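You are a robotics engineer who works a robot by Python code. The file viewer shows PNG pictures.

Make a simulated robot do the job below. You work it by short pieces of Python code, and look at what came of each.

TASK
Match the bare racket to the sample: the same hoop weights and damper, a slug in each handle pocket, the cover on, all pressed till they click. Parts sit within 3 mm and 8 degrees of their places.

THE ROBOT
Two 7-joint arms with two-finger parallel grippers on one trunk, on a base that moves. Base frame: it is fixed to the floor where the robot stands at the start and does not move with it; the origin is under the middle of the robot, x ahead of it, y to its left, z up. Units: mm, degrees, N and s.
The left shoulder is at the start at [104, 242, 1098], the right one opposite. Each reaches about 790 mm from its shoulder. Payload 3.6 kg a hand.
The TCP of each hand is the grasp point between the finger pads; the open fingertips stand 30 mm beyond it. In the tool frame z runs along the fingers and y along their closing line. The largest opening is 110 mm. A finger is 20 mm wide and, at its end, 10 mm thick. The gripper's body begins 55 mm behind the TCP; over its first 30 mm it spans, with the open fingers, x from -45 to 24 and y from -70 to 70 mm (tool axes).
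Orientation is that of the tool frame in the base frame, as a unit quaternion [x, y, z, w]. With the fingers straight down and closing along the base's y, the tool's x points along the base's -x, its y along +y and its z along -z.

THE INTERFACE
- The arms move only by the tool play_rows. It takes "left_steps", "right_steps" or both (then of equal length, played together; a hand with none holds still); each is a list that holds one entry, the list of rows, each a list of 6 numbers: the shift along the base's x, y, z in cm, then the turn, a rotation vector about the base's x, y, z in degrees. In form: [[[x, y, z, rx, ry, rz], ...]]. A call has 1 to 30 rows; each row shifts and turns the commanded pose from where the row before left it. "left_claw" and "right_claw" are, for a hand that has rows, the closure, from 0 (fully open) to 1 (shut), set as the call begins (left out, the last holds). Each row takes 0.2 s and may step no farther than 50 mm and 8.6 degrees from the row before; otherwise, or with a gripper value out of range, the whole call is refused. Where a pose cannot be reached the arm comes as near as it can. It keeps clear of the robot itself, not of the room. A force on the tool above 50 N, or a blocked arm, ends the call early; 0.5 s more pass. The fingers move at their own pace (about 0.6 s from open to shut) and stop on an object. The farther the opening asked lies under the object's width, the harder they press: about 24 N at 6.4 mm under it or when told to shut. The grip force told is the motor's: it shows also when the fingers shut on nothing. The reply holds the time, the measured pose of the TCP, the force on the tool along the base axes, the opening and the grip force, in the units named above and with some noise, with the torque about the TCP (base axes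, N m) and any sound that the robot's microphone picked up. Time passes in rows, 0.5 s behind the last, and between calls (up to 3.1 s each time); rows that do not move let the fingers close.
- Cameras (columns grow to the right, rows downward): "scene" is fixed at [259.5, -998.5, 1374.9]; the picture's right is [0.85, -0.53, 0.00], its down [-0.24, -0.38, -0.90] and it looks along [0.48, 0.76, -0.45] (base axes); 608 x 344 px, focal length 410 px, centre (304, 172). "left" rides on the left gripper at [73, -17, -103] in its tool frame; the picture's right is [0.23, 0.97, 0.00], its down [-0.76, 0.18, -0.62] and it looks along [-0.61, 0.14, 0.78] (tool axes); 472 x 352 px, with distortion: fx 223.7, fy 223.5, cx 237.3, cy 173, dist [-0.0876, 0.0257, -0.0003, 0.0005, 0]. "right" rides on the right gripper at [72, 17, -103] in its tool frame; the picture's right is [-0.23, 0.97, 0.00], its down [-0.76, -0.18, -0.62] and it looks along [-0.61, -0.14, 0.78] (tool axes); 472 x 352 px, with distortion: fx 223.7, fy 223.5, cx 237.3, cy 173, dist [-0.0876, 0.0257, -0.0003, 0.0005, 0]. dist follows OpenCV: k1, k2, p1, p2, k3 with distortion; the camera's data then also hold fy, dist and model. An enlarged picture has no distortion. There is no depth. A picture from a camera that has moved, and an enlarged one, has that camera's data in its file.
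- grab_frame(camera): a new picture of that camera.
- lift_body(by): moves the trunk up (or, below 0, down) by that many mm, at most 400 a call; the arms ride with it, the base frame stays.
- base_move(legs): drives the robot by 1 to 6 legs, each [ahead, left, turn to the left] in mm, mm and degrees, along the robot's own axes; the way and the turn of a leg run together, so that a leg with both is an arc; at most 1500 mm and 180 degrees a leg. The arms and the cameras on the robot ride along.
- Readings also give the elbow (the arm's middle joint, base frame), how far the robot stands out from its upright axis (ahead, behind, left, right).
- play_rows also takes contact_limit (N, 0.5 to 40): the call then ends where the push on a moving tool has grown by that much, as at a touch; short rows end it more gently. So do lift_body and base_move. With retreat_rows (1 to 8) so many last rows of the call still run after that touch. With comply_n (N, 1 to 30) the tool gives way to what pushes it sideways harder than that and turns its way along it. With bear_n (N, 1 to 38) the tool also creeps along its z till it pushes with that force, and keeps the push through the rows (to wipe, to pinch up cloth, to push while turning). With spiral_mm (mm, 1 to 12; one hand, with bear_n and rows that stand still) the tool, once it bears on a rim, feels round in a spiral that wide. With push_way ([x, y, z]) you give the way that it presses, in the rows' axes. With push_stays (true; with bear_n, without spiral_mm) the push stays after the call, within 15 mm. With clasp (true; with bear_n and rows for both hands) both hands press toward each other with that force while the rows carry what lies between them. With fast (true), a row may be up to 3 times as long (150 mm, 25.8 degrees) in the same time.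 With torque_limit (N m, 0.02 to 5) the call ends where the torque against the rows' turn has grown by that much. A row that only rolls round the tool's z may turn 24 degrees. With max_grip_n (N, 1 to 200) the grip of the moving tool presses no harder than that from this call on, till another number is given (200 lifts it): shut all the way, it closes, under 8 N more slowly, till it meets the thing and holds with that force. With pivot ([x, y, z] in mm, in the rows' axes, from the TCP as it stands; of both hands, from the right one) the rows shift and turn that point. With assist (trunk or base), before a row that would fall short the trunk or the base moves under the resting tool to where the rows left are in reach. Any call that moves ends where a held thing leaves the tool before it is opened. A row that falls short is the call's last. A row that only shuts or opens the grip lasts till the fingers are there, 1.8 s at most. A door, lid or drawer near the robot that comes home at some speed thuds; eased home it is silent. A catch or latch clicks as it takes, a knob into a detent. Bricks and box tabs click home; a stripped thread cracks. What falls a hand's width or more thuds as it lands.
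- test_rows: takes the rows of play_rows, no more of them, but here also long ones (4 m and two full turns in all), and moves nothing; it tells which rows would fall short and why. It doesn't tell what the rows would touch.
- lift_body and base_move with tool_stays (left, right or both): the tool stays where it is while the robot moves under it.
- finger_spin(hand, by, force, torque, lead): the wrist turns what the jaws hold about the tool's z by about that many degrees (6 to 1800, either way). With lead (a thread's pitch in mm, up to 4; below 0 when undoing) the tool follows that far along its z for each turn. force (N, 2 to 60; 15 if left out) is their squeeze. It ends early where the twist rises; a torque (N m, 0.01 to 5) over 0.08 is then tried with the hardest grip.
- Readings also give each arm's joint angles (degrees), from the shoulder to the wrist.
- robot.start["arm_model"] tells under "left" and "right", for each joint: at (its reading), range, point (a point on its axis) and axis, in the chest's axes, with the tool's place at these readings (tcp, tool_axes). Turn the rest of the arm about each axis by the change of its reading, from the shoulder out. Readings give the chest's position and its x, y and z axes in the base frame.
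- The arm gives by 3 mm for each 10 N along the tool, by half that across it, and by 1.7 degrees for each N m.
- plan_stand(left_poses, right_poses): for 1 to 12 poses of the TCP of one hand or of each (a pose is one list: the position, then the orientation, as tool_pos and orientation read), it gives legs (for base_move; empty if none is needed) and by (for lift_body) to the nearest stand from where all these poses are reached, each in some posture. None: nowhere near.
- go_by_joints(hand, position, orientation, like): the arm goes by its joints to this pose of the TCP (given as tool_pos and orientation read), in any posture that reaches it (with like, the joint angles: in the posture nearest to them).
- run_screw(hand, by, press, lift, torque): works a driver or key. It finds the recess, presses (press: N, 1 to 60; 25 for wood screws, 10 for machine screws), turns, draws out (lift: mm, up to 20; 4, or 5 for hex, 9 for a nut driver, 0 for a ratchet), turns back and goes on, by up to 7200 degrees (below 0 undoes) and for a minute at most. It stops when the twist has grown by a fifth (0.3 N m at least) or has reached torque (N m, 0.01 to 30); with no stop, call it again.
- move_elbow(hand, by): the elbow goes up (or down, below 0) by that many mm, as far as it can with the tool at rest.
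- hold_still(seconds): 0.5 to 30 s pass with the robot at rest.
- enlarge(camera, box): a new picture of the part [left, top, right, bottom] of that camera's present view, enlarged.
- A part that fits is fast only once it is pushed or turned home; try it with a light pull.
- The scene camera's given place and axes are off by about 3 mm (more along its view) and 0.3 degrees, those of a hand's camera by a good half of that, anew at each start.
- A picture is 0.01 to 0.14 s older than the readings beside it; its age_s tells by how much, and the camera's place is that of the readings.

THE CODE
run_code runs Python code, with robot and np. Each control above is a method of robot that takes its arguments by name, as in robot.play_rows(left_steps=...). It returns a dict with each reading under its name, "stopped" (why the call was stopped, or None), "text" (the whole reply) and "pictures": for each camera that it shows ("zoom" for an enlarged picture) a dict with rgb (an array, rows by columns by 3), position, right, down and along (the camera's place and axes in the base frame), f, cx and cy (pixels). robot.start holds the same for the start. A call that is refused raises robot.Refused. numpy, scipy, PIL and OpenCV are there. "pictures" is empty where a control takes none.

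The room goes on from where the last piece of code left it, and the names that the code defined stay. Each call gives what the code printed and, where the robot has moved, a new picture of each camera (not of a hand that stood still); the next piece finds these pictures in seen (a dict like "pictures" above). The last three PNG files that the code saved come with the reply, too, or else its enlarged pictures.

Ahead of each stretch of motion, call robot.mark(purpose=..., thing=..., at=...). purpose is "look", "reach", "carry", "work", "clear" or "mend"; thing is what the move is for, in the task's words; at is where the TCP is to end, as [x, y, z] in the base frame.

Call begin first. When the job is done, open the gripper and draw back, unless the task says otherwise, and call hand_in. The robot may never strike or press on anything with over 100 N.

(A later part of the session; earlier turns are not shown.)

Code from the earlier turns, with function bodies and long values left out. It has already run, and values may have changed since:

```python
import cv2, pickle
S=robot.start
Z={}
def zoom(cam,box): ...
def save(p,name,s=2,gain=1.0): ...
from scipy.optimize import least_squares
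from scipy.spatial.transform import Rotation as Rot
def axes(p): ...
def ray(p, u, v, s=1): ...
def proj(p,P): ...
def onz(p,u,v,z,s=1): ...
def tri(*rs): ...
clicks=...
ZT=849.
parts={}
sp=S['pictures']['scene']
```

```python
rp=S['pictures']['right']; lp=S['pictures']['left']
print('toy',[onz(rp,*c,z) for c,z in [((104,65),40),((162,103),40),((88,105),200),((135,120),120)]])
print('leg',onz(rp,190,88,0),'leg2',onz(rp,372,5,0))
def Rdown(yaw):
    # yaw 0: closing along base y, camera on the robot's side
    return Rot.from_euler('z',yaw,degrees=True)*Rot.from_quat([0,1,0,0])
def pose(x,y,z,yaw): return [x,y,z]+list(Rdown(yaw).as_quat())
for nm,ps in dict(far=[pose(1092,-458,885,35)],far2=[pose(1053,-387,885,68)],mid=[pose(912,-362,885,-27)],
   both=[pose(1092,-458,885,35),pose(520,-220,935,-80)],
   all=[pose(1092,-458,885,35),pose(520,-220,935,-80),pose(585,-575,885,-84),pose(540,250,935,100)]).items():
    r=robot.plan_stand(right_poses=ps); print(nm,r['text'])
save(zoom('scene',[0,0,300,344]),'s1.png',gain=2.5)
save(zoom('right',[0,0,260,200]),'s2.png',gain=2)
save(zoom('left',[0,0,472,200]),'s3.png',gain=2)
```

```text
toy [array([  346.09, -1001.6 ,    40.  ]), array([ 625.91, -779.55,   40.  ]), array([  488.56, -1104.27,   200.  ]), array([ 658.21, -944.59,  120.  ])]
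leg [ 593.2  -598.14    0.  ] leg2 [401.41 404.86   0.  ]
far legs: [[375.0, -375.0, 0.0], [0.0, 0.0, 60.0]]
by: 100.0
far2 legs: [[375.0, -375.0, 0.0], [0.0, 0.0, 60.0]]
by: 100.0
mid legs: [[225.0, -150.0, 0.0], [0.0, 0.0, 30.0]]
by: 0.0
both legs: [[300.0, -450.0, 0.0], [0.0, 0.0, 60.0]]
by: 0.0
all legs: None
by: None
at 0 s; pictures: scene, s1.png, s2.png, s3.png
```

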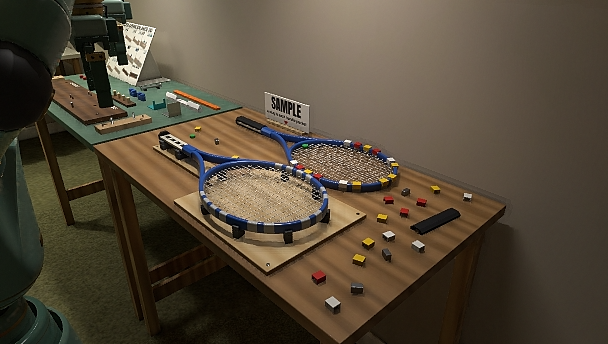

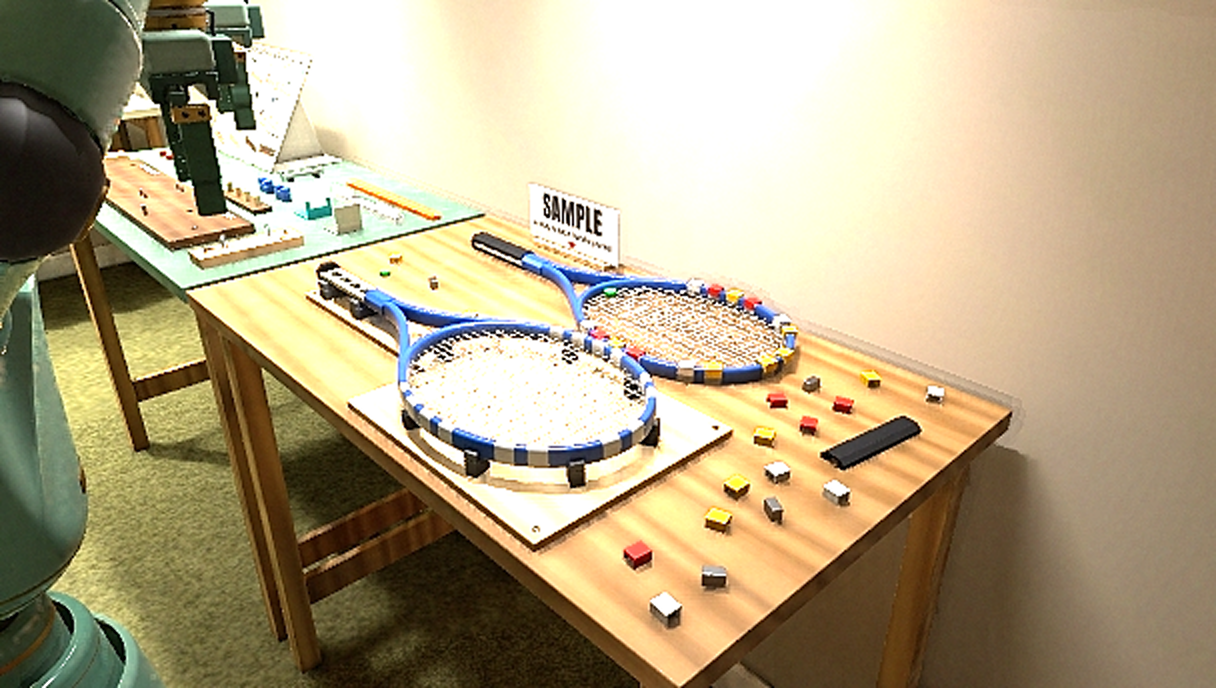

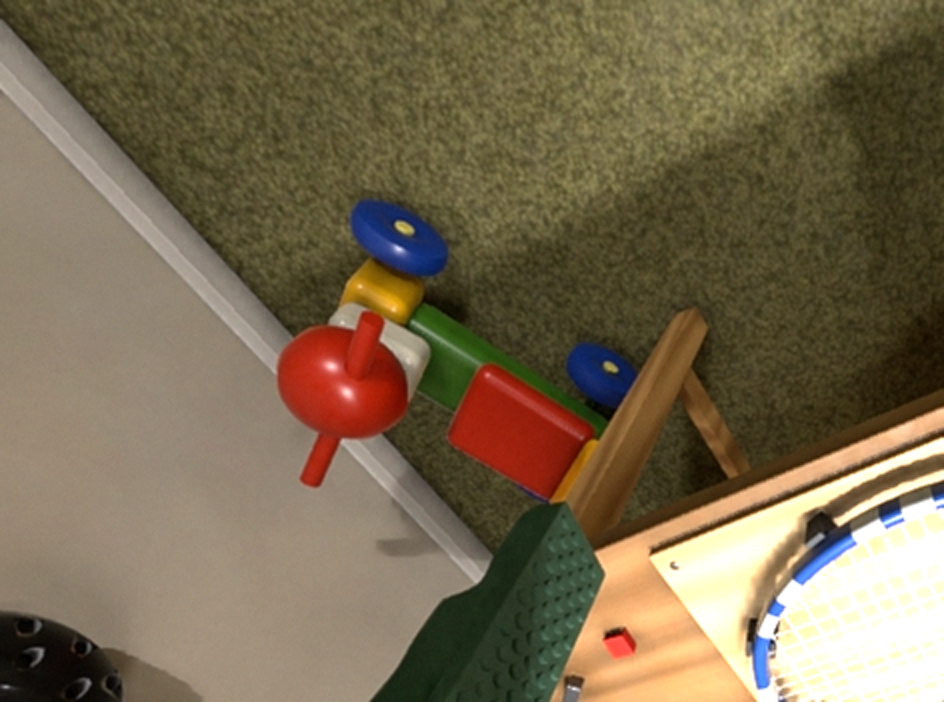

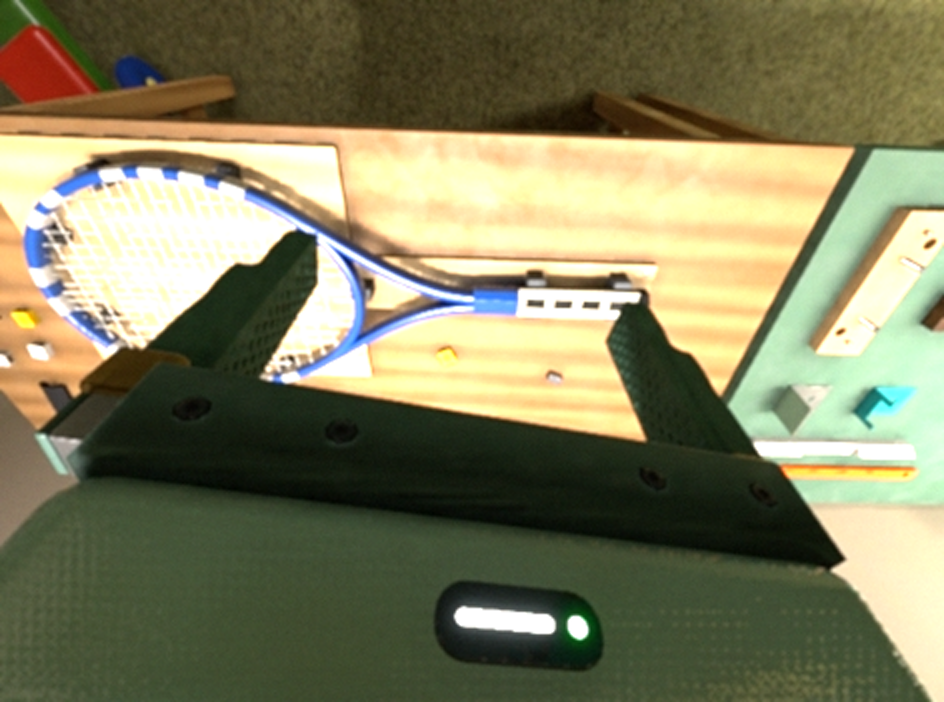

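```python
pz=zoom('scene',[0,0,300,344])
for c in [(38,290),(50,370),(75,450),(88,510),(80,560),(45,595),(105,620),(160,685)]:
    o,d=ray(pz,*c,2); print(c,o+d*(0-o[1])/d[1])
AM=S['arm_model']
def fk(hand,q,full=False):
    m=AM[hand]; R=np.eye(3); t=np.zeros(3); pts=[];axs=[]
    for i in range(7):
        a=np.array(m['axis'][i]);a=a/np.linalg.norm(a); p=np.array(m['point'][i])
        pts.append(R@p+t);axs.append(R@a)
        Ri=Rot.from_rotvec(a*np.radians(q[i]-m['at'][i])).as_matrix()
        t=R@(p-Ri@p)+t; R=R@Ri
    P=R@np.array(m['tcp'])+t; T=R@np.array(m['tool_axes']).T
    return (P,T,np.array(pts),np.array(axs)) if full else (P,T)
C0=np.array(S['chest position']); CA=np.array(S['chest axes']).T
for h in ['left','right']:
    P,T,pts,axs=fk(h,AM[h]['at'],True); print(C0+CA@P,(CA@T).round(3)); print(C0+pts@CA.T); print(axs@CA.T)
```

```text
(38, 290) [ 177.89    0.   1040.63]
(50, 370) [164.85   0.   948.46]
(75, 450) [162.53   0.   844.33]
(88, 510) [155.19   0.   761.37]
(80, 560) [130.65   0.   696.04]
(45, 595) [ 85.71   0.   662.71]
(105, 620) [133.49  -0.   596.61]
(160, 685) [166.6    0.   459.81]
[ 409.44   47.98 1214.41] [[-1. -0. -0.]
 [-0.  1. -0.]
 [ 0. -0. -1.]]
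[[ 104.38  174.2  1097.78]
 [ 104.38  242.2  1097.78]
 [ 167.01  270.49 1161.39]
 [ 319.47  308.57 1315.8 ]
 [ 361.38  231.97 1357.44]
 [ 409.49   48.06 1404.36]
 [ 409.42   48.07 1349.36]]
[[ 0.   -1.   -0.  ]
 [-0.71  0.    0.7 ]
 [-0.67 -0.3  -0.68]
 [ 0.71  0.01 -0.7 ]
 [-0.25  0.94 -0.24]
 [ 0.4   0.77  0.5 ]
 [ 0.    0.    1.  ]]
[ 327.84 -249.02 1210.36] [[-1.  0.  0.]
 [ 0.  1.  0.]
 [-0.  0. -1.]]
[[ 104.31 -173.2  1097.86]
 [ 104.31 -241.2  1097.85]
 [ 133.36 -317.91 1142.9 ]
 [ 215.77 -480.32 1266.94]
 [ 261.38 -416.53 1323.54]
 [ 327.8  -249.03 1400.34]
 [ 327.82 -249.03 1345.31]]
[[ 0.   -1.   -0.  ]
 [ 0.84 -0.   -0.54]
 [ 0.31 -0.82  0.48]
 [-0.8   0.05  0.59]
 [ 0.34  0.86  0.39]
 [-0.11  0.86 -0.5 ]
 [ 0.    0.   -1.  ]]
at 0 s; pictures: 026_zoom.png
```

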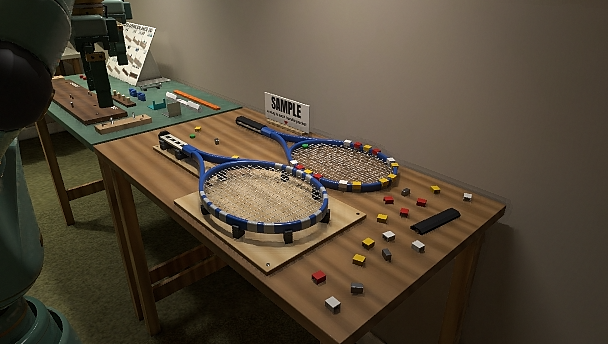

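```python
sc={ # side f(ar)/n(ear), index from throat
'f1':('s1',[(709,141),(738,118),(807,131),(781,155)]),
'f2':('s1',[(827,168),(862,145),(930,160),(896,185)]),
'f3':('s1',[(941,200),(984,180),(1047,200),(1006,221)]),
'f4':('s1',[(1046,241),(1096,222),(1156,249),(1108,267)]),
'f5':('s2',[(802,222),(869,213),(906,247),(838,257)]),
'f6':('s2',[(853,277),(930,275),(947,315),(868,316)]),
'f7':('s2',[(809,439),(851,404),(922,424),(879,461)]),
'n7':('s2',[(704,484),(767,458),(827,490),(765,518)]),
'n6':('s2',[(393,500),(489,503),(492,540),(393,537)]),
'n5':('s2',[(241,482),(336,492),(323,529),(226,516)]),
'n4':('s1',[(335,551),(382,523),(456,553),(410,581)]),
'n3':('s1',[(219,495),(274,473),(335,506),(280,530)]),
'n2':('s1',[(127,437),(190,419),(237,452),(173,472)]),
'n1':('s1',[(60,374),(128,364),(162,399),(95,411)])}
SP={}
for k,(im,cs) in sc.items():
    T=np.array([onz(Z[im],*c,877,2) for c in cs]); e=[T[(i+1)%4]-T[i] for i in range(4)]
    a=(e[0]-e[2])/2;b=(e[1]-e[3])/2
    if np.linalg.norm(b)>np.linalg.norm(a):a,b=b,a
    SP[k]=T.mean(0)
    print(k,T.mean(0),np.linalg.norm(a).round(1),np.linalg.norm(b).round(1),(np.degrees(np.arctan2(a[1],a[0]))%180).round(1))
for i in range(1,8):
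    d=SP['f%d'%i]-SP['n%d'%i]; print(i,(SP['f%d'%i]+SP['n%d'%i])/2,np.linalg.norm(d)/2,np.degrees(np.arctan2(d[1],d[0])))
print('damper',onz(Z['s1'],243,186,870,2))
bc={'n1':(98,316),'n2':(126,372),'n3':(188,424),'n4':(266,473),'n5':(492,546),'n6':(621,561),'n7':(900,523),'f7':(1005,472),'f6':(1060,340),'f5':(1041,286),'f4':(935,187),'f3':(862,152),'f2':(782,119),'f1':(698,96)}
BP={k:onz(Z['b'],*c,905,2) for k,c in bc.items()}
for i in range(1,8):
    d=BP['f%d'%i]-BP['n%d'%i]; print(i,BP['n%d'%i],BP['f%d'%i],(BP['f%d'%i]+BP['n%d'%i])/2,np.linalg.norm(d)/2,np.degrees(np.arctan2(d[1],d[0])))
Z['b1']=zoom('scene',[195,185,296,242]);save(Z['b1'],'s1.png',gain=1.3)
Z['b2']=zoom('scene',[250,180,351,237]);save(Z['b2'],'s2.png',gain=1.3)
Z['b3']=zoom('scene',[195,150,296,207]);save(Z['b3'],'s3.png',gain=1.3)
```

```text
f1 [1032.87  -39.52  877.  ] 20.3 18.9 119.7
f2 [1047.49  -72.06  877.  ] 20.0 19.9 114.4
f3 [1057.51 -107.01  877.  ] 20.0 18.7 104.8
f4 [1061.58 -143.88  877.  ] 21.2 18.6 94.8
f5 [1052.23 -217.36  877.  ] 20.6 18.2 71.9
f6 [1037.46 -248.7   877.  ] 21.7 18.6 56.3
f7 [ 981.36 -296.96  877.  ] 21.9 17.2 21.7
n7 [ 944.47 -305.18  877.  ] 20.3 18.7 6.4
n6 [ 875.26 -279.32  877.  ] 20.9 17.0 143.9
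n5 [ 850.39 -255.28  877.  ] 21.0 17.0 133.0
n4 [ 813.75 -190.82  877.  ] 21.9 17.5 105.3
n3 [ 805.24 -155.19  877.  ] 22.2 17.2 96.0
n2 [ 802.4 -118.7  877. ] 21.3 17.9 88.8
n1 [804.98 -82.63 877.  ] 22.0 17.1 80.9
1 [918.92 -61.08 877.  ] 115.96849824503163 10.713821311957942
2 [924.94 -95.38 877.  ] 124.74419443138655 10.77617018528109
3 [ 931.38 -131.1   877.  ] 128.41474319183203 10.814124432998822
4 [ 937.66 -167.35  877.  ] 126.1188447571761 10.72561544240794
5 [ 951.31 -236.32  877.  ] 102.68844233725687 10.639486072643976
6 [ 956.36 -264.01  877.  ] 82.52853345858074 10.689744054628763
7 [ 962.91 -301.07  877.  ] 18.900980556337792 12.559214614056902
damper [906.9   19.15 870.  ]
1 [ 505.5  -162.97  905.  ] [ 732.57 -124.39  905.  ] [ 619.04 -143.68  905.  ] 115.16005487428423 9.6417711554806
2 [ 500.89 -199.31  905.  ] [ 747.7  -155.39  905.  ] [ 624.29 -177.35  905.  ] 125.34310504886533 10.090535306610008
3 [ 505.44 -236.53  905.  ] [ 757.31 -191.15  905.  ] [ 631.37 -213.84  905.  ] 127.96316716367457 10.213968555723568
4 [ 514.05 -272.62  905.  ] [ 763.84 -225.44  905.  ] [ 638.95 -249.03  905.  ] 127.10222845439652 10.697038149430039
5 [ 550.68 -338.61  905.  ] [ 754.98 -298.51  905.  ] [ 652.83 -318.56  905.  ] 104.09897675490745 11.104480636960185
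6 [ 576.21 -363.16  905.  ] [ 740.86 -328.81  905.  ] [ 658.54 -345.99  905.  ] 84.0949908767598 11.786856810057515
7 [ 647.98 -386.94  905.  ] [ 686.12 -380.73  905.  ] [ 667.05 -383.83  905.  ] 19.32184902147991 9.234875136582662
at 0 s; pictures: s1.png, s2.png, s3.png
```

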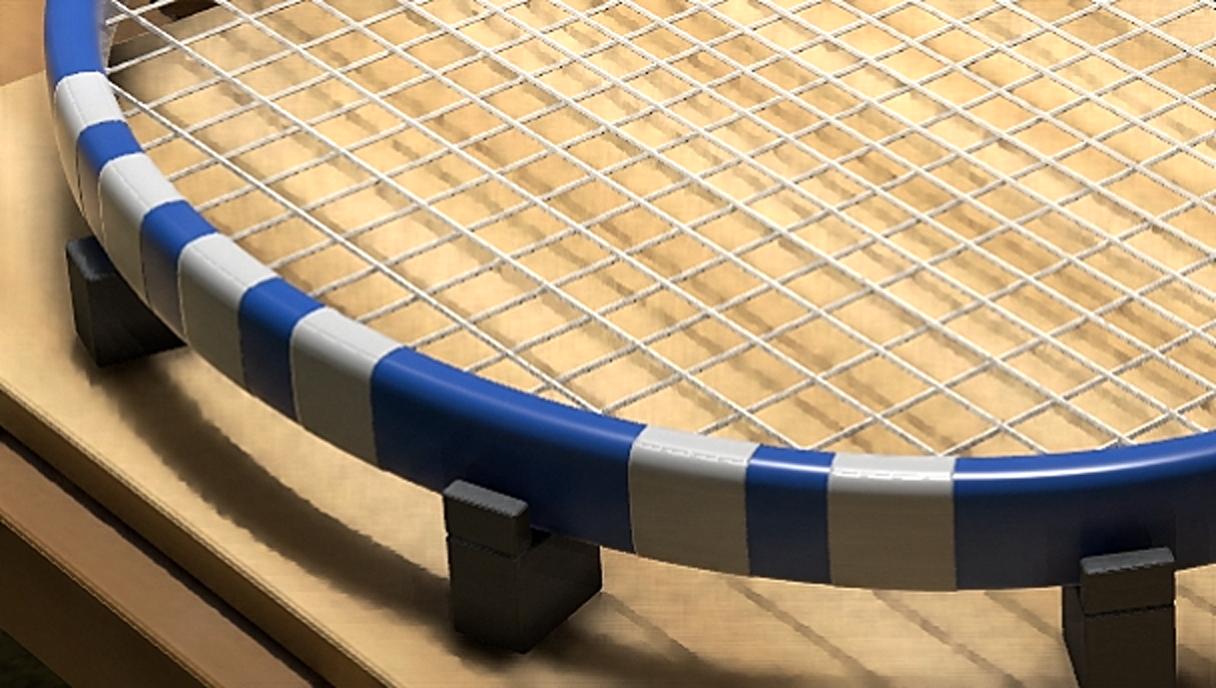

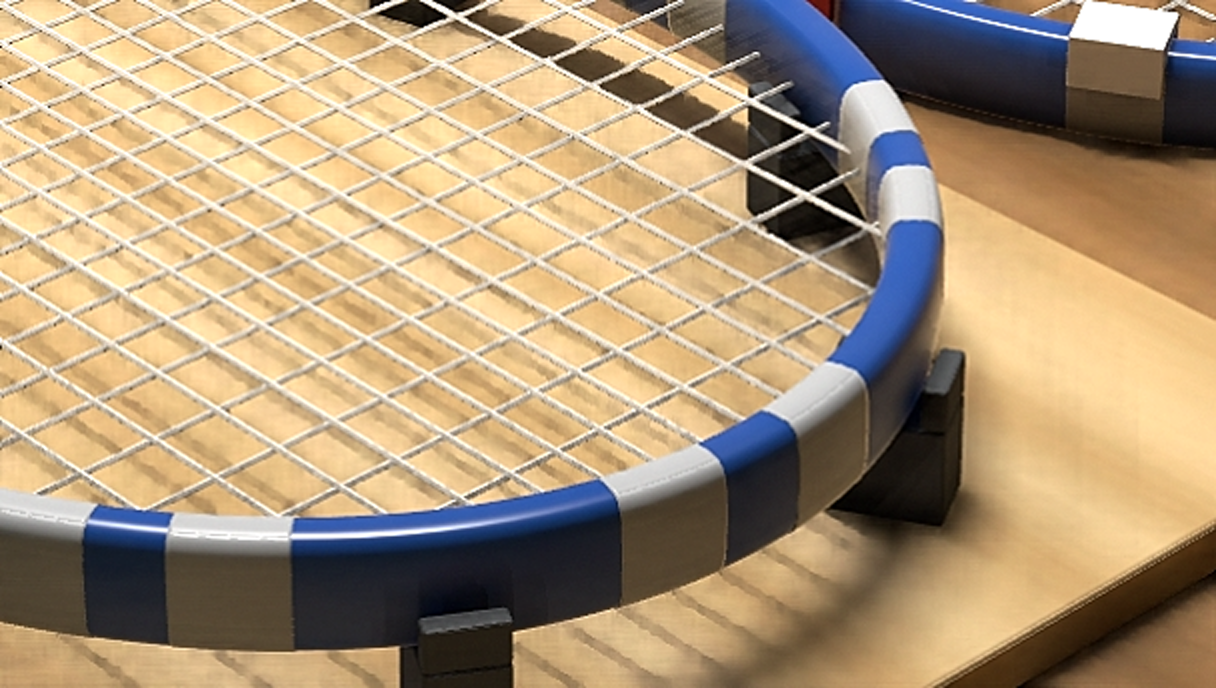

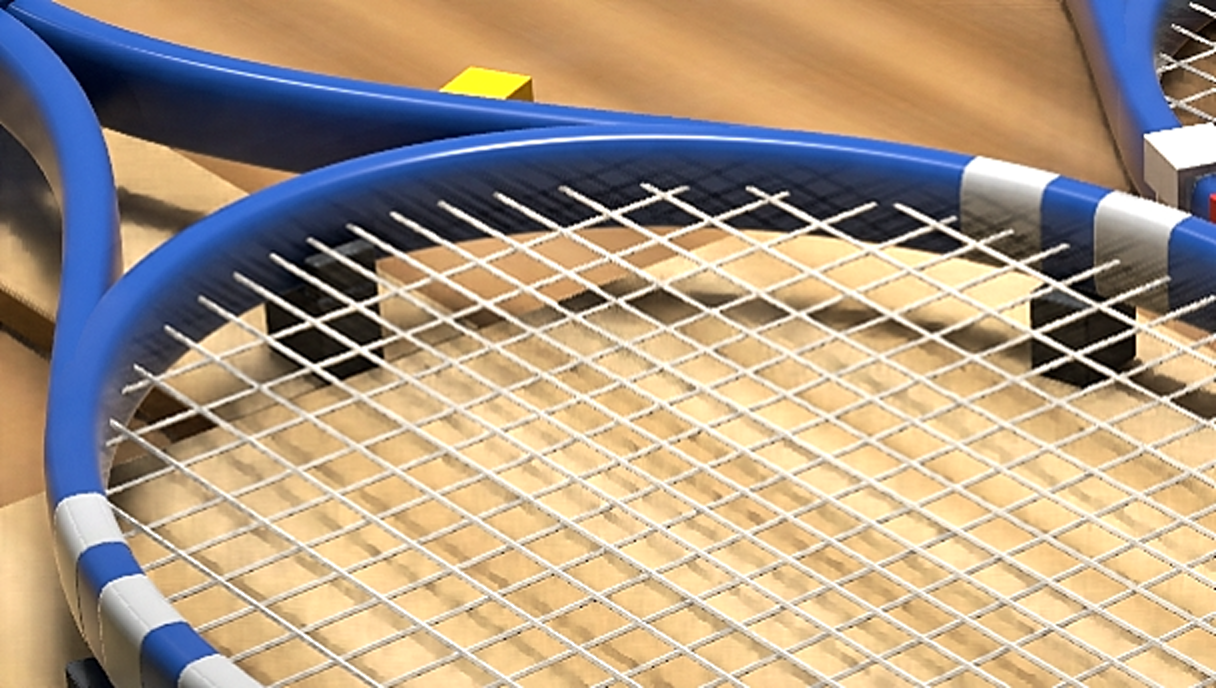

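```python
import time
def tr(hand,P0,y0,P1,y1):
    row=list((np.array(P1)-np.array(P0))/10)+[0,0,y1-y0]
    return robot.test_rows(**{hand+'_steps':[[row]]})
t=time.time()
P0=S['right_tool_pos']
for P,y in [((600,-240,880),0),((680,-240,880),0),((700,-240,880),0),((720,-240,880),0),((350,-240,935),90),((350,-240,935),-90),((300,-100,935),90),((300,-100,935),-90),((350,0,935),-90),((350,200,935),90),((300,-400,880),90),((300,-400,880),-90)]:
    r=tr('right',P0,0,P,y); print(P,y,r['text'])
print(time.time()-t); print(r.keys())
```

```text
(600, -240, 880) 0 every row is in reach
(680, -240, 880) 0 right hand would fall short: row 1 (row 1: joint 7 at its end (1 is at the shoulder); short by 77.0 mm and 0.0 degrees; another posture of the arm reaches the last pose; with assist the robot looks for a place from which the rows are in reach)
(700, -240, 880) 0 right hand would fall short: row 1 (row 1: joint 7 at its end (1 is at the shoulder); short by 114.0 mm and 0.0 degrees; another posture of the arm reaches the last pose; with assist the robot looks for a place from which the rows are in reach)
(720, -240, 880) 0 right hand would fall short: row 1 (row 1: joint 7 at its end (1 is at the shoulder); short by 150.0 mm and 0.0 degrees; the last pose is in reach with the trunk moved by -50.0 mm; with assist the robot looks for a place from which the rows are in reach)
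(350, -240, 935) 90 right hand would fall short: row 1 (row 1: joint 1, 7 at its end (1 is at the shoulder); short by 255.0 mm and 84.0 degrees; another posture of the arm reaches the last pose; with assist the robot looks for a place from which the rows are in reach)
(350, -240, 935) -90 every row is in reach
(300, -100, 935) 90 right hand would fall short: row 1 (row 1: joint 7 at its end (1 is at the shoulder); short by 162.0 mm and 48.0 degrees; another posture of the arm reaches the last pose; with assist the robot looks for a place from which the rows are in reach)
(300, -100, 935) -90 every row is in reach
(350, 0, 935) -90 every row is in reach
(350, 200, 935) 90 right hand would fall short: row 1 (row 1: the arm would meet the other arm; short by 275.0 mm and 47.0 degrees; the last pose is in reach with the trunk moved by 50.0 mm; with assist the robot looks for a place from which the rows are in reach)
(300, -400, 880) 90 right hand would fall short: row 1 (row 1: joint 1, 7 at its end (1 is at the shoulder); short by 349.0 mm and 87.0 degrees; another posture of the arm reaches the last pose; with assist the robot looks for a place from which the rows are in reach)
(300, -400, 880) -90 every row is in reach
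2.4987964630126953
dict_keys(['stopped', 'text', 'every row is in reach', 'pictures'])
at 0 s; pictures: scene
```

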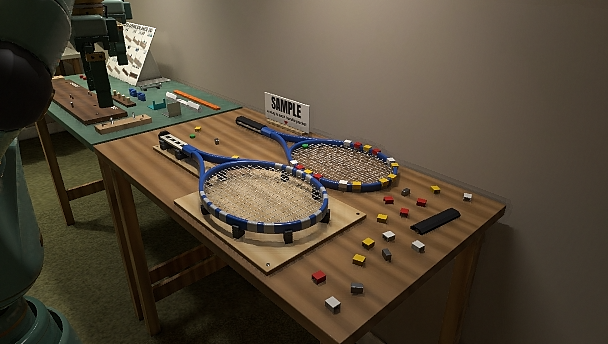

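```python
def code(t):
    if t.startswith('every'): return '.'
    if 'another posture' in t: return 'p'
    if 'trunk moved' in t: return 't'
    return 'X'
t=time.time()
for yaw in [-90,-170]:
    print('yaw',yaw)
    for x in range(700,149,-50):
        s=''
        for y in range(300,-701,-100):
            rows=[[10,0,-10,0,0,yaw*0.6],list((np.array([x,y,900])-np.array(P0)-[100,0,-100])/10)+[0,0,yaw*0.4]]
            s+=code(robot.test_rows(right_steps=[rows])['text'])+' '
        print(x,s)
print(time.time()-t)
```

```text
yaw -90
700 X X t t t . . t t t X 
650 X X X . . . . . . X X 
600 X X . . . . . . . t t 
550 X X . . . . . . . . X 
500 X X . . . . . . . . t 
450 X X p . . . . . . . . 
400 X X p . . . . . . . . 
350 X t p . . . . . . . . 
300 X X . . . t t . . . . 
250 X X t t t t t t . . . 
200 X X t t t t t t . . . 
150 X t t t t t t t p . . 
yaw -170
700 X X t t t . . t t t X 
650 X X X . . . . . . X X 
600 X X t . . . . . . t t 
550 X X . . . . . . . . X 
500 X X . . . . . . . . t 
450 X X p . . . . . . . . 
400 X X p . . . . . . . . 
350 X t p . . . . . . . . 
300 X X . . . t t . . . . 
250 X X t t t t t t . . . 
200 X X t t t t t t . . . 
150 X t t t t t t t p . . 
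80.4079360961914
at 0 s; pictures: scene
```

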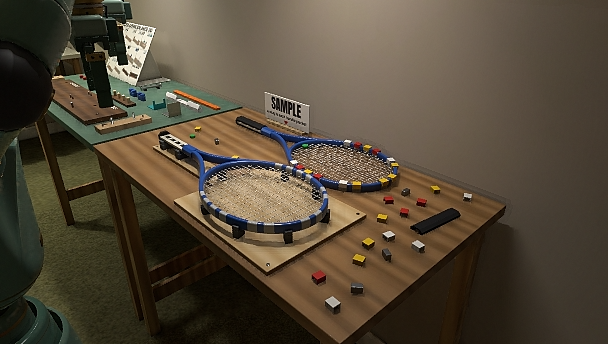

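```python
for i in range(3):
    r=robot.grab_frame(camera='right'); print(r['text'][:300], r['pictures']['right']['position'], r.keys())
Z['d']=zoom('scene',[280,130,340,164]);save(Z['d'],'s1.png',gain=1.5)
Z['d2']=zoom('scene',[172,118,222,146]);save(Z['d2'],'s2.png',gain=1.5)
Z['d3']=zoom('scene',[150,124,210,158]);save(Z['d3'],'s3.png',gain=1.5)
print(Z['d']['f'],Z['d2']['f'])
```

```text
taken [ 254.8 -233.4 1312.3] dict_keys(['stopped', 'text', 'taken', 'pictures'])
taken [ 254.8 -233.4 1312.3] dict_keys(['stopped', 'text', 'taken', 'pictures'])
taken [ 254.8 -233.4 1312.3] dict_keys(['stopped', 'text', 'taken', 'pictures'])
4143.9 4980.4
at 0 s; pictures: s1.png, s2.png, s3.png
```

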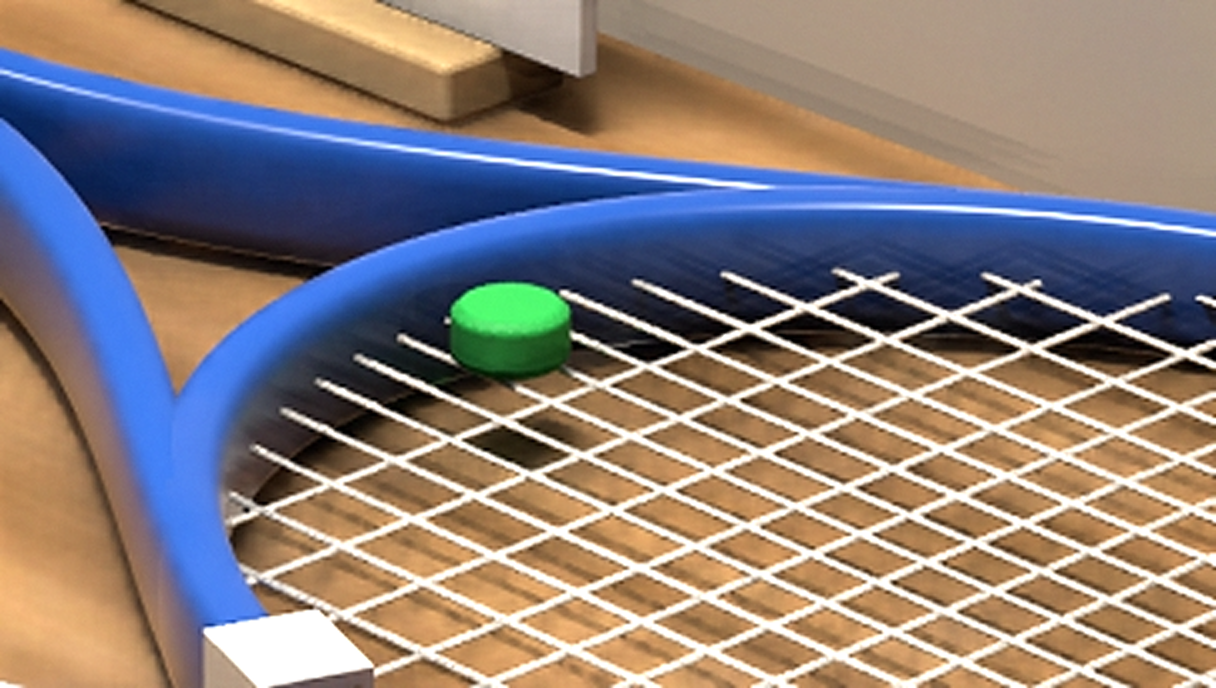

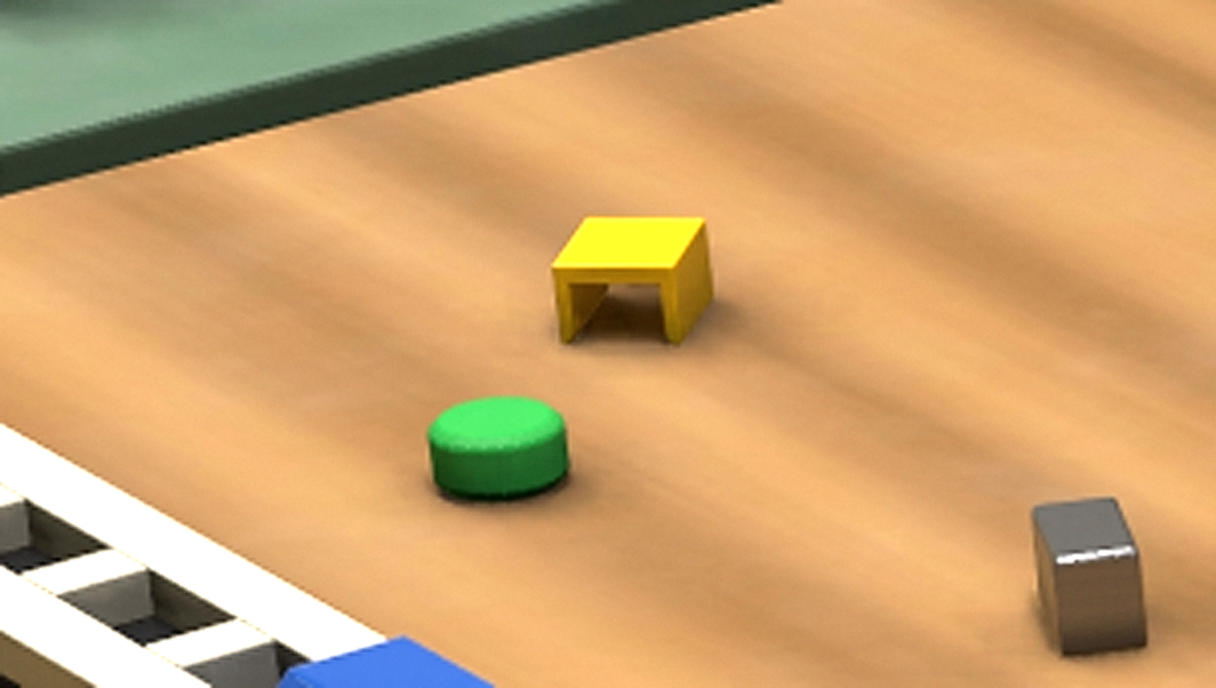

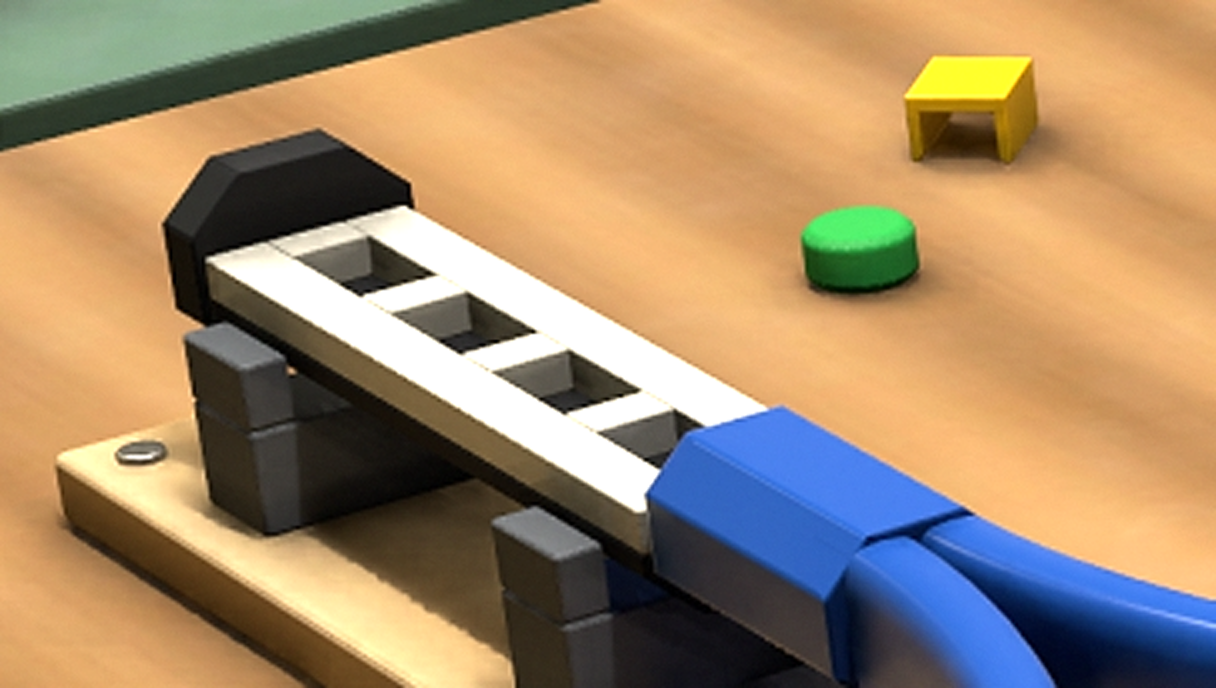

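```python
TH=10.7
def uv(P):
    c,s=np.cos(np.radians(TH)),np.sin(np.radians(TH)); P=np.array(P,float)
    return np.array([P[0]*c+P[1]*s,-P[0]*s+P[1]*c]+list(P[2:]))
def xy(U):
    c,s=np.cos(np.radians(TH)),np.sin(np.radians(TH)); P=np.array(U,float)
    return np.array([P[0]*c-P[1]*s,P[0]*s+P[1]*c]+list(P[2:]))
print('sample mids',[uv((SP['f%d'%i]+SP['n%d'%i])/2)[:2] for i in range(1,8)])
for zs in [863]:
    print([uv(onz(Z['d'],*c,zs,2))[:2] for c in [(258,510),(332,485),(395,462),(453,441),(503,421),(548,403),(600,385),(649,368),(698,349),(750,329),(805,306),(866,284)]])
    print('damper bottom',uv(onz(Z['d'],511,353,zs,2)),[uv(onz(Z['d'],510,308,z,2)) for z in [870,871,872]])
    print('dia',121/2/Z['d']['f']*((onz(Z['d'],511,353,zs,2)-Z['d']['position'])@Z['d']['along']))
print('loose damper',onz(Z['d2'],501,471,849,2),[onz(Z['d2'],497,424,z,2) for z in [856,857,858]])
print('pockets scene')
for cs in [[(296,256),(368,235),(437,274),(363,296)],[(393,313),(467,291),(538,333),(463,355)],[(493,372),(569,349),(643,391),(566,416)],[(598,432),(673,409)]]:
    print([uv(onz(Z['d3'],*c,899,2))[:2] for c in cs])
print('plate',[uv(onz(Z['d3'],*c,899,2))[:2] for c in [(207,258),(402,205),(640,514)]])
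print('pockets left')
for cs in [[(493,367),(581,370),(575,411),(490,408)],[(617,371),(701,374),(695,415),(611,413)],[(739,375),(825,377),(817,418),(732,416)],[(861,378),(854,419)]]:
    print([uv(onz(Z['L2'],*c,899,2.5))[:2] for c in cs])
print('plate',[uv(onz(Z['L2'],*c,899,2.5))[:2] for c in [(465,331),(990,344),(455,442)]])
print('slugD',[onz(Z['L2'],*c,864,2.5) for c in [(600,704),(656,722),(638,747),(586,728)]],[onz(Z['d2'],*c,864,2) for c in [(1032,507),(1115,497),(1138,550),(1055,560)]])
```

```text
sample mids [array([ 891.61, -230.63]), array([ 891.15, -265.45]), array([ 890.84, -301.75]), array([ 890.29, -338.53]), array([ 890.89, -408.84]), array([ 890.71, -436.98]), array([ 890.27, -474.62])]
[array([ 825.02, -168.1 ]), array([ 839.45, -168.81]), array([ 852.32, -168.94]), array([ 864.26, -169.11]), array([ 875.17, -168.72]), array([ 885.09, -168.36]), array([ 895.91, -168.75]), array([ 906.21, -169.11]), array([ 917.18, -168.89]), array([ 928.89, -168.71]), array([ 941.96, -167.97]), array([ 955.61, -168.18])]
damper bottom [ 894.47 -149.93  863.  ] [array([ 895.46, -148.64,  870.  ]), array([ 893.82, -150.38,  871.  ]), array([ 892.19, -152.12,  872.  ])]
dia 19.089714503749818
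loose damper [642.07 332.48 849.  ] [array([642.46, 332.8 , 856.  ]), array([641.73, 330.23, 857.  ]), array([640.99, 327.66, 858.  ])]
pockets scene
[array([571.1 , 154.59]), array([583.49, 155.3 ]), array([583.63, 132.53]), array([570.97, 131.79])]
[array([571.08, 122.09]), array([583.68, 122.77]), array([583.46,  99.4 ]), array([570.9 ,  98.98])]
[array([571.02,  89.61]), array([583.82,  90.23]), array([583.93,  67.32]), array([570.8 ,  66.24])]
[array([571.31,  57.34]), array([583.79,  57.84])]
plate [array([560.56, 163.26]), array([593.47, 163.77]), array([560.93,  24.98])]
pockets left
[array([571.39,  35.32]), array([571.26,  58.42]), array([583.65,  58.69]), array([583.73,  36.01])]
[array([571.14,  67.88]), array([571.05,  90.01]), array([583.46,  90.79]), array([583.84,  68.35])]
[array([570.91, 100.02]), array([570.5 , 122.68]), array([582.94, 123.46]), array([583.33, 100.7 ])]
[array([570.38, 132.19]), array([582.81, 133.39])]
plate [array([561.22,  26.85]), array([558.96, 163.1 ]), array([594.66,  27.85])]
slugD [array([684.33, 221.75, 864.  ]), array([687.44, 242.27, 864.  ]), array([699.14, 240.36, 864.  ]), array([695.18, 220.76, 864.  ])] [array([688.58, 242.34, 864.  ]), array([699.64, 239.74, 864.  ]), array([695.  , 219.67, 864.  ]), array([684.09, 222.28, 864.  ])]
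at 0 s; pictures: none, as the robot has not moved
```

```python
parts['Y6']=np.array([688.2,72.3,37.0]); parts['SD']=np.array([691.7,231.2,79.]); parts['D']=np.array([642.3,332.6,0])
LOG=[S]; last=S
def note(r,show=True):
    global last
    last=r; LOG.append(r)
    if show:
        for l in r['text'].split('\n'):
            if not any(l.startswith(k) for k in ['chest','stands','trunk','left_elbow','right_elbow']): print(l)
    return r
robot.mark(purpose='reach',thing='yellow hoop weight',at=[688,72,882])
r=note(robot.base_move(legs=[[165,-273,10.6]]))
print(r['pictures'].keys(), uv(r['robot x, y, heading'][:2]), r['stands out'], r['chest position'])
```

```text
time: 3.2
left_tool_pos: [586.1, -131.9, 1214.1]
left_orientation: [-0.092, 0.996, 0.0, -0.001]
left_contact_force: [-0.2, 1.4, 0.5]
left_torque: [0.02, -0.01, -0.04]
left_finger_gap: 110.3
left_grasp_force: 0.1
left_joint angles: [148.9, 17.5, -90.4, 87.5, -93.9, 130.8, -152.1]
right_tool_pos: [560.2, -438.7, 1209.8]
right_orientation: [-0.092, 0.996, 0.0, -0.001]
right_contact_force: [-0.1, -0.8, -0.4]
right_torque: [0.0, 0.0, -0.02]
right_finger_gap: 109.7
right_grasp_force: 0.1
right_joint angles: [160.7, 55.0, -94.6, 114.0, -101.0, 148.8, -172.4]
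robot x, y, heading: [192.5, -251.8, 10.6]
dict_keys([]) [ 142.4  -283.16] [465.0, 327.0, 368.0, 547.0] [275.5, -239.5, 1102.3]
at 3 s; pictures: scene, right, left
```

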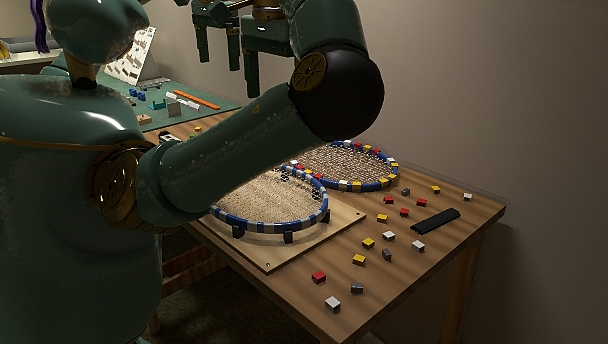

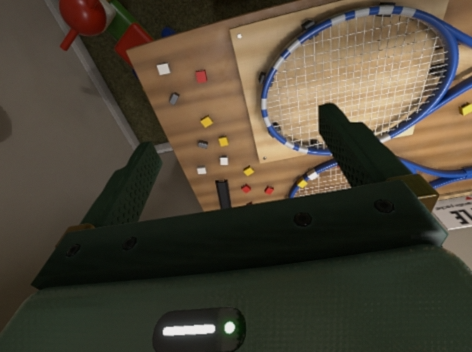

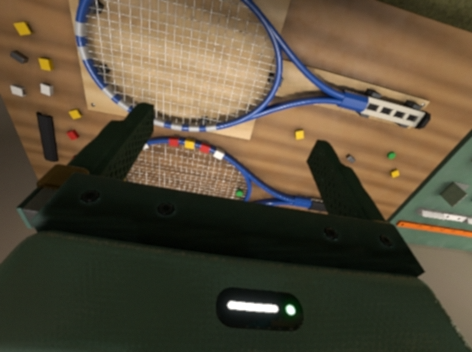

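```python
Z['Ld']=zoom('left',[200,150,280,210]);save(Z['Ld'],'s1.png',s=2.5)
Z['Lh']=zoom('left',[65,0,295,170]);save(Z['Lh'],'s2.png',s=2.5)
Z['Rh']=zoom('right',[250,0,470,165]);save(Z['Rh'],'s3.png',s=2.5)
Z['Lp']=zoom('left',[330,80,440,190]); Z['Ly']=zoom('left',[260,105,340,165])
Z['Rp']=zoom('right',[145,50,255,130]);Z['Rp2']=zoom('right',[185,125,295,205])
print(Z['Ld']['position'],Z['Rh']['position'])
```

```text
[ 518.2 -163.2 1316.6] [ 487.7 -435.8 1313.4]
at 3 s; pictures: s1.png, s2.png, s3.png
```

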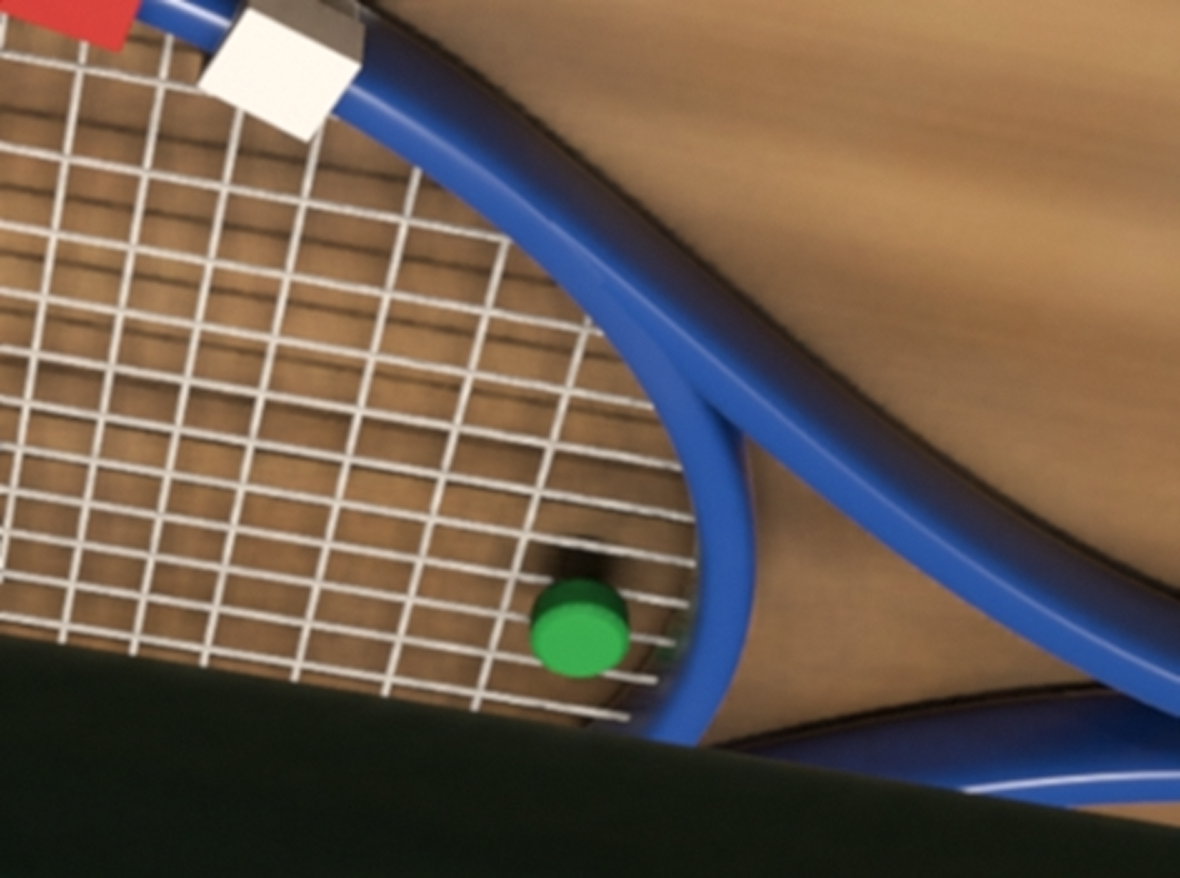

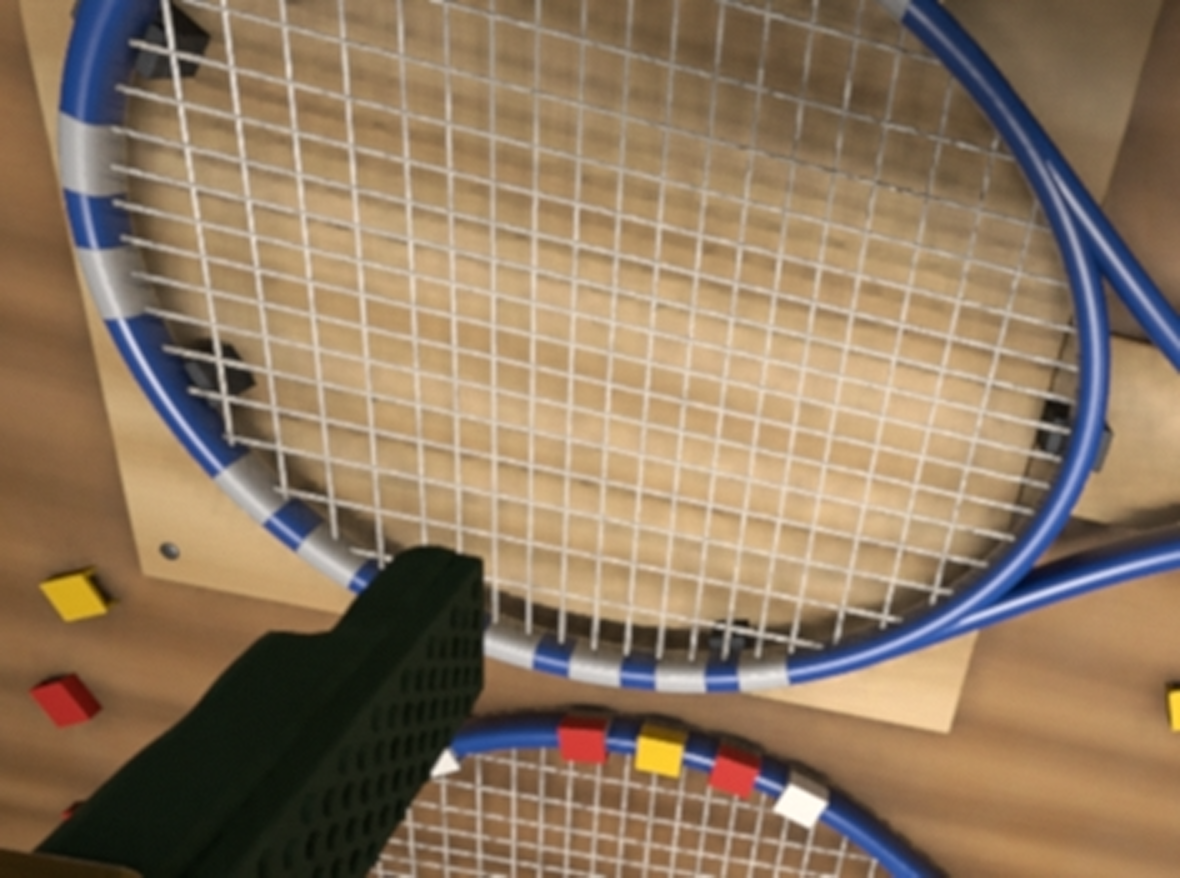

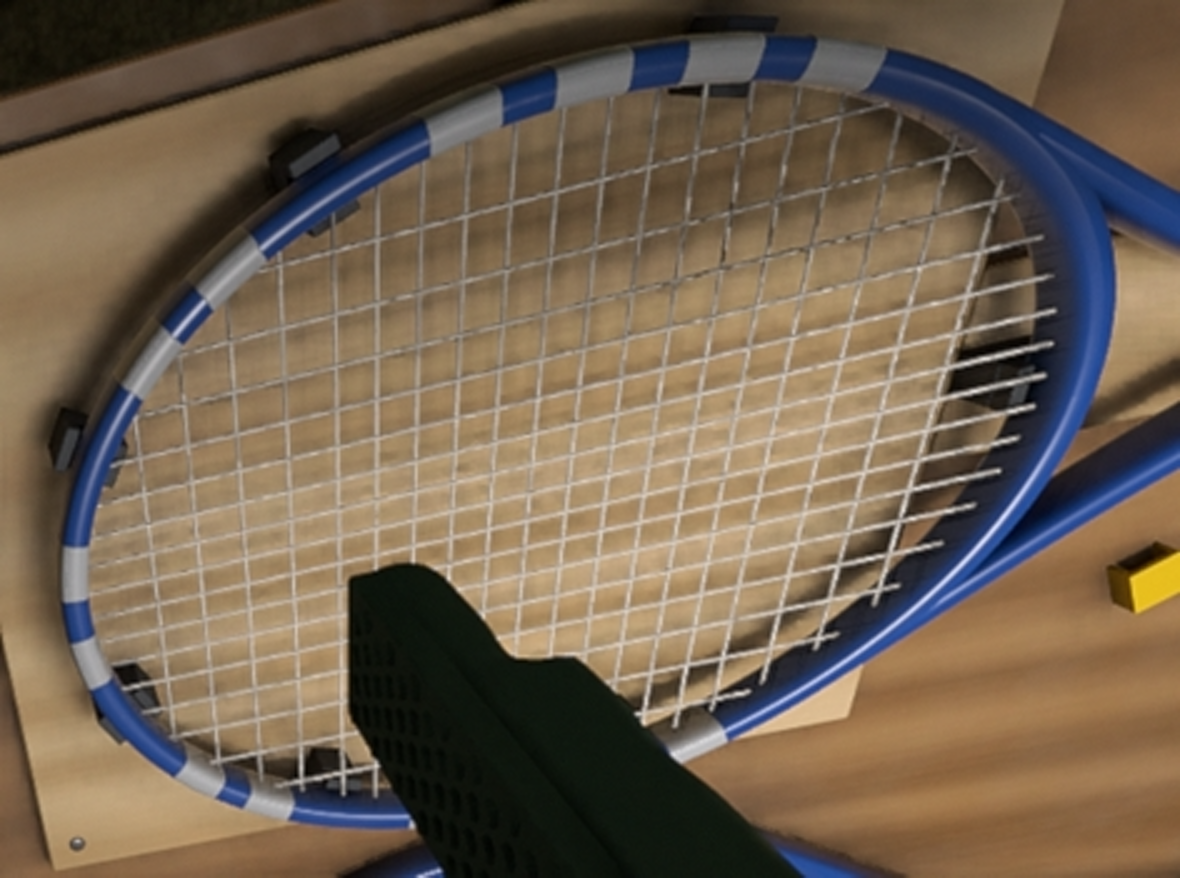

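```python
gs=np.array([onz(Z['d'],*c,863,2) for c in [(258,510),(332,485),(395,462),(453,441),(503,421),(548,403),(600,385),(649,368),(698,349)]])
gl=np.array([onz(Z['Ld'],*c,863,2.5) for c in [(586,326),(568,391),(552,445),(538,493),(524,537),(513,577),(501,616),(490,654),(477,693)]])
print(np.array([uv(g) for g in gl])); off=(gs-gl)[3:].mean(0); print(gs-gl)
o,d=ray(Z['Ld'],580,635,2.5)
X,e=tri(ray(Z['d'],510,309,2),(o+off,d)); print(uv(X),e)
Z['Ld2']=zoom('left',[228,182,254,202]);save(Z['Ld2'],'s1.png',s=2,gain=1.3)
Z['dd']=zoom('scene',[295,140,319,154]);save(Z['dd'],'s2.png',s=2,gain=1.5)
```

```text
[[ 826.91 -169.19  863.  ]
 [ 842.21 -168.84  863.  ]
 [ 855.34 -168.74  863.  ]
 [ 867.31 -168.6   863.  ]
 [ 878.59 -168.68  863.  ]
 [ 889.   -168.44  863.  ]
 [ 899.41 -168.44  863.  ]
 [ 909.73 -168.3   863.  ]
 [ 920.61 -168.49  863.  ]]
[[-2.05  0.72  0.  ]
 [-2.72 -0.48  0.  ]
 [-2.93 -0.76  0.  ]
 [-2.9  -1.07  0.  ]
 [-3.35 -0.67  0.  ]
 [-3.85 -0.65  0.  ]
 [-3.38 -0.96  0.  ]
 [-3.3  -1.45  0.  ]
 [-3.3  -1.04  0.  ]]
[ 888.44 -155.41  873.46] [0.64 0.64]
at 3 s; pictures: s1.png, s2.png
```

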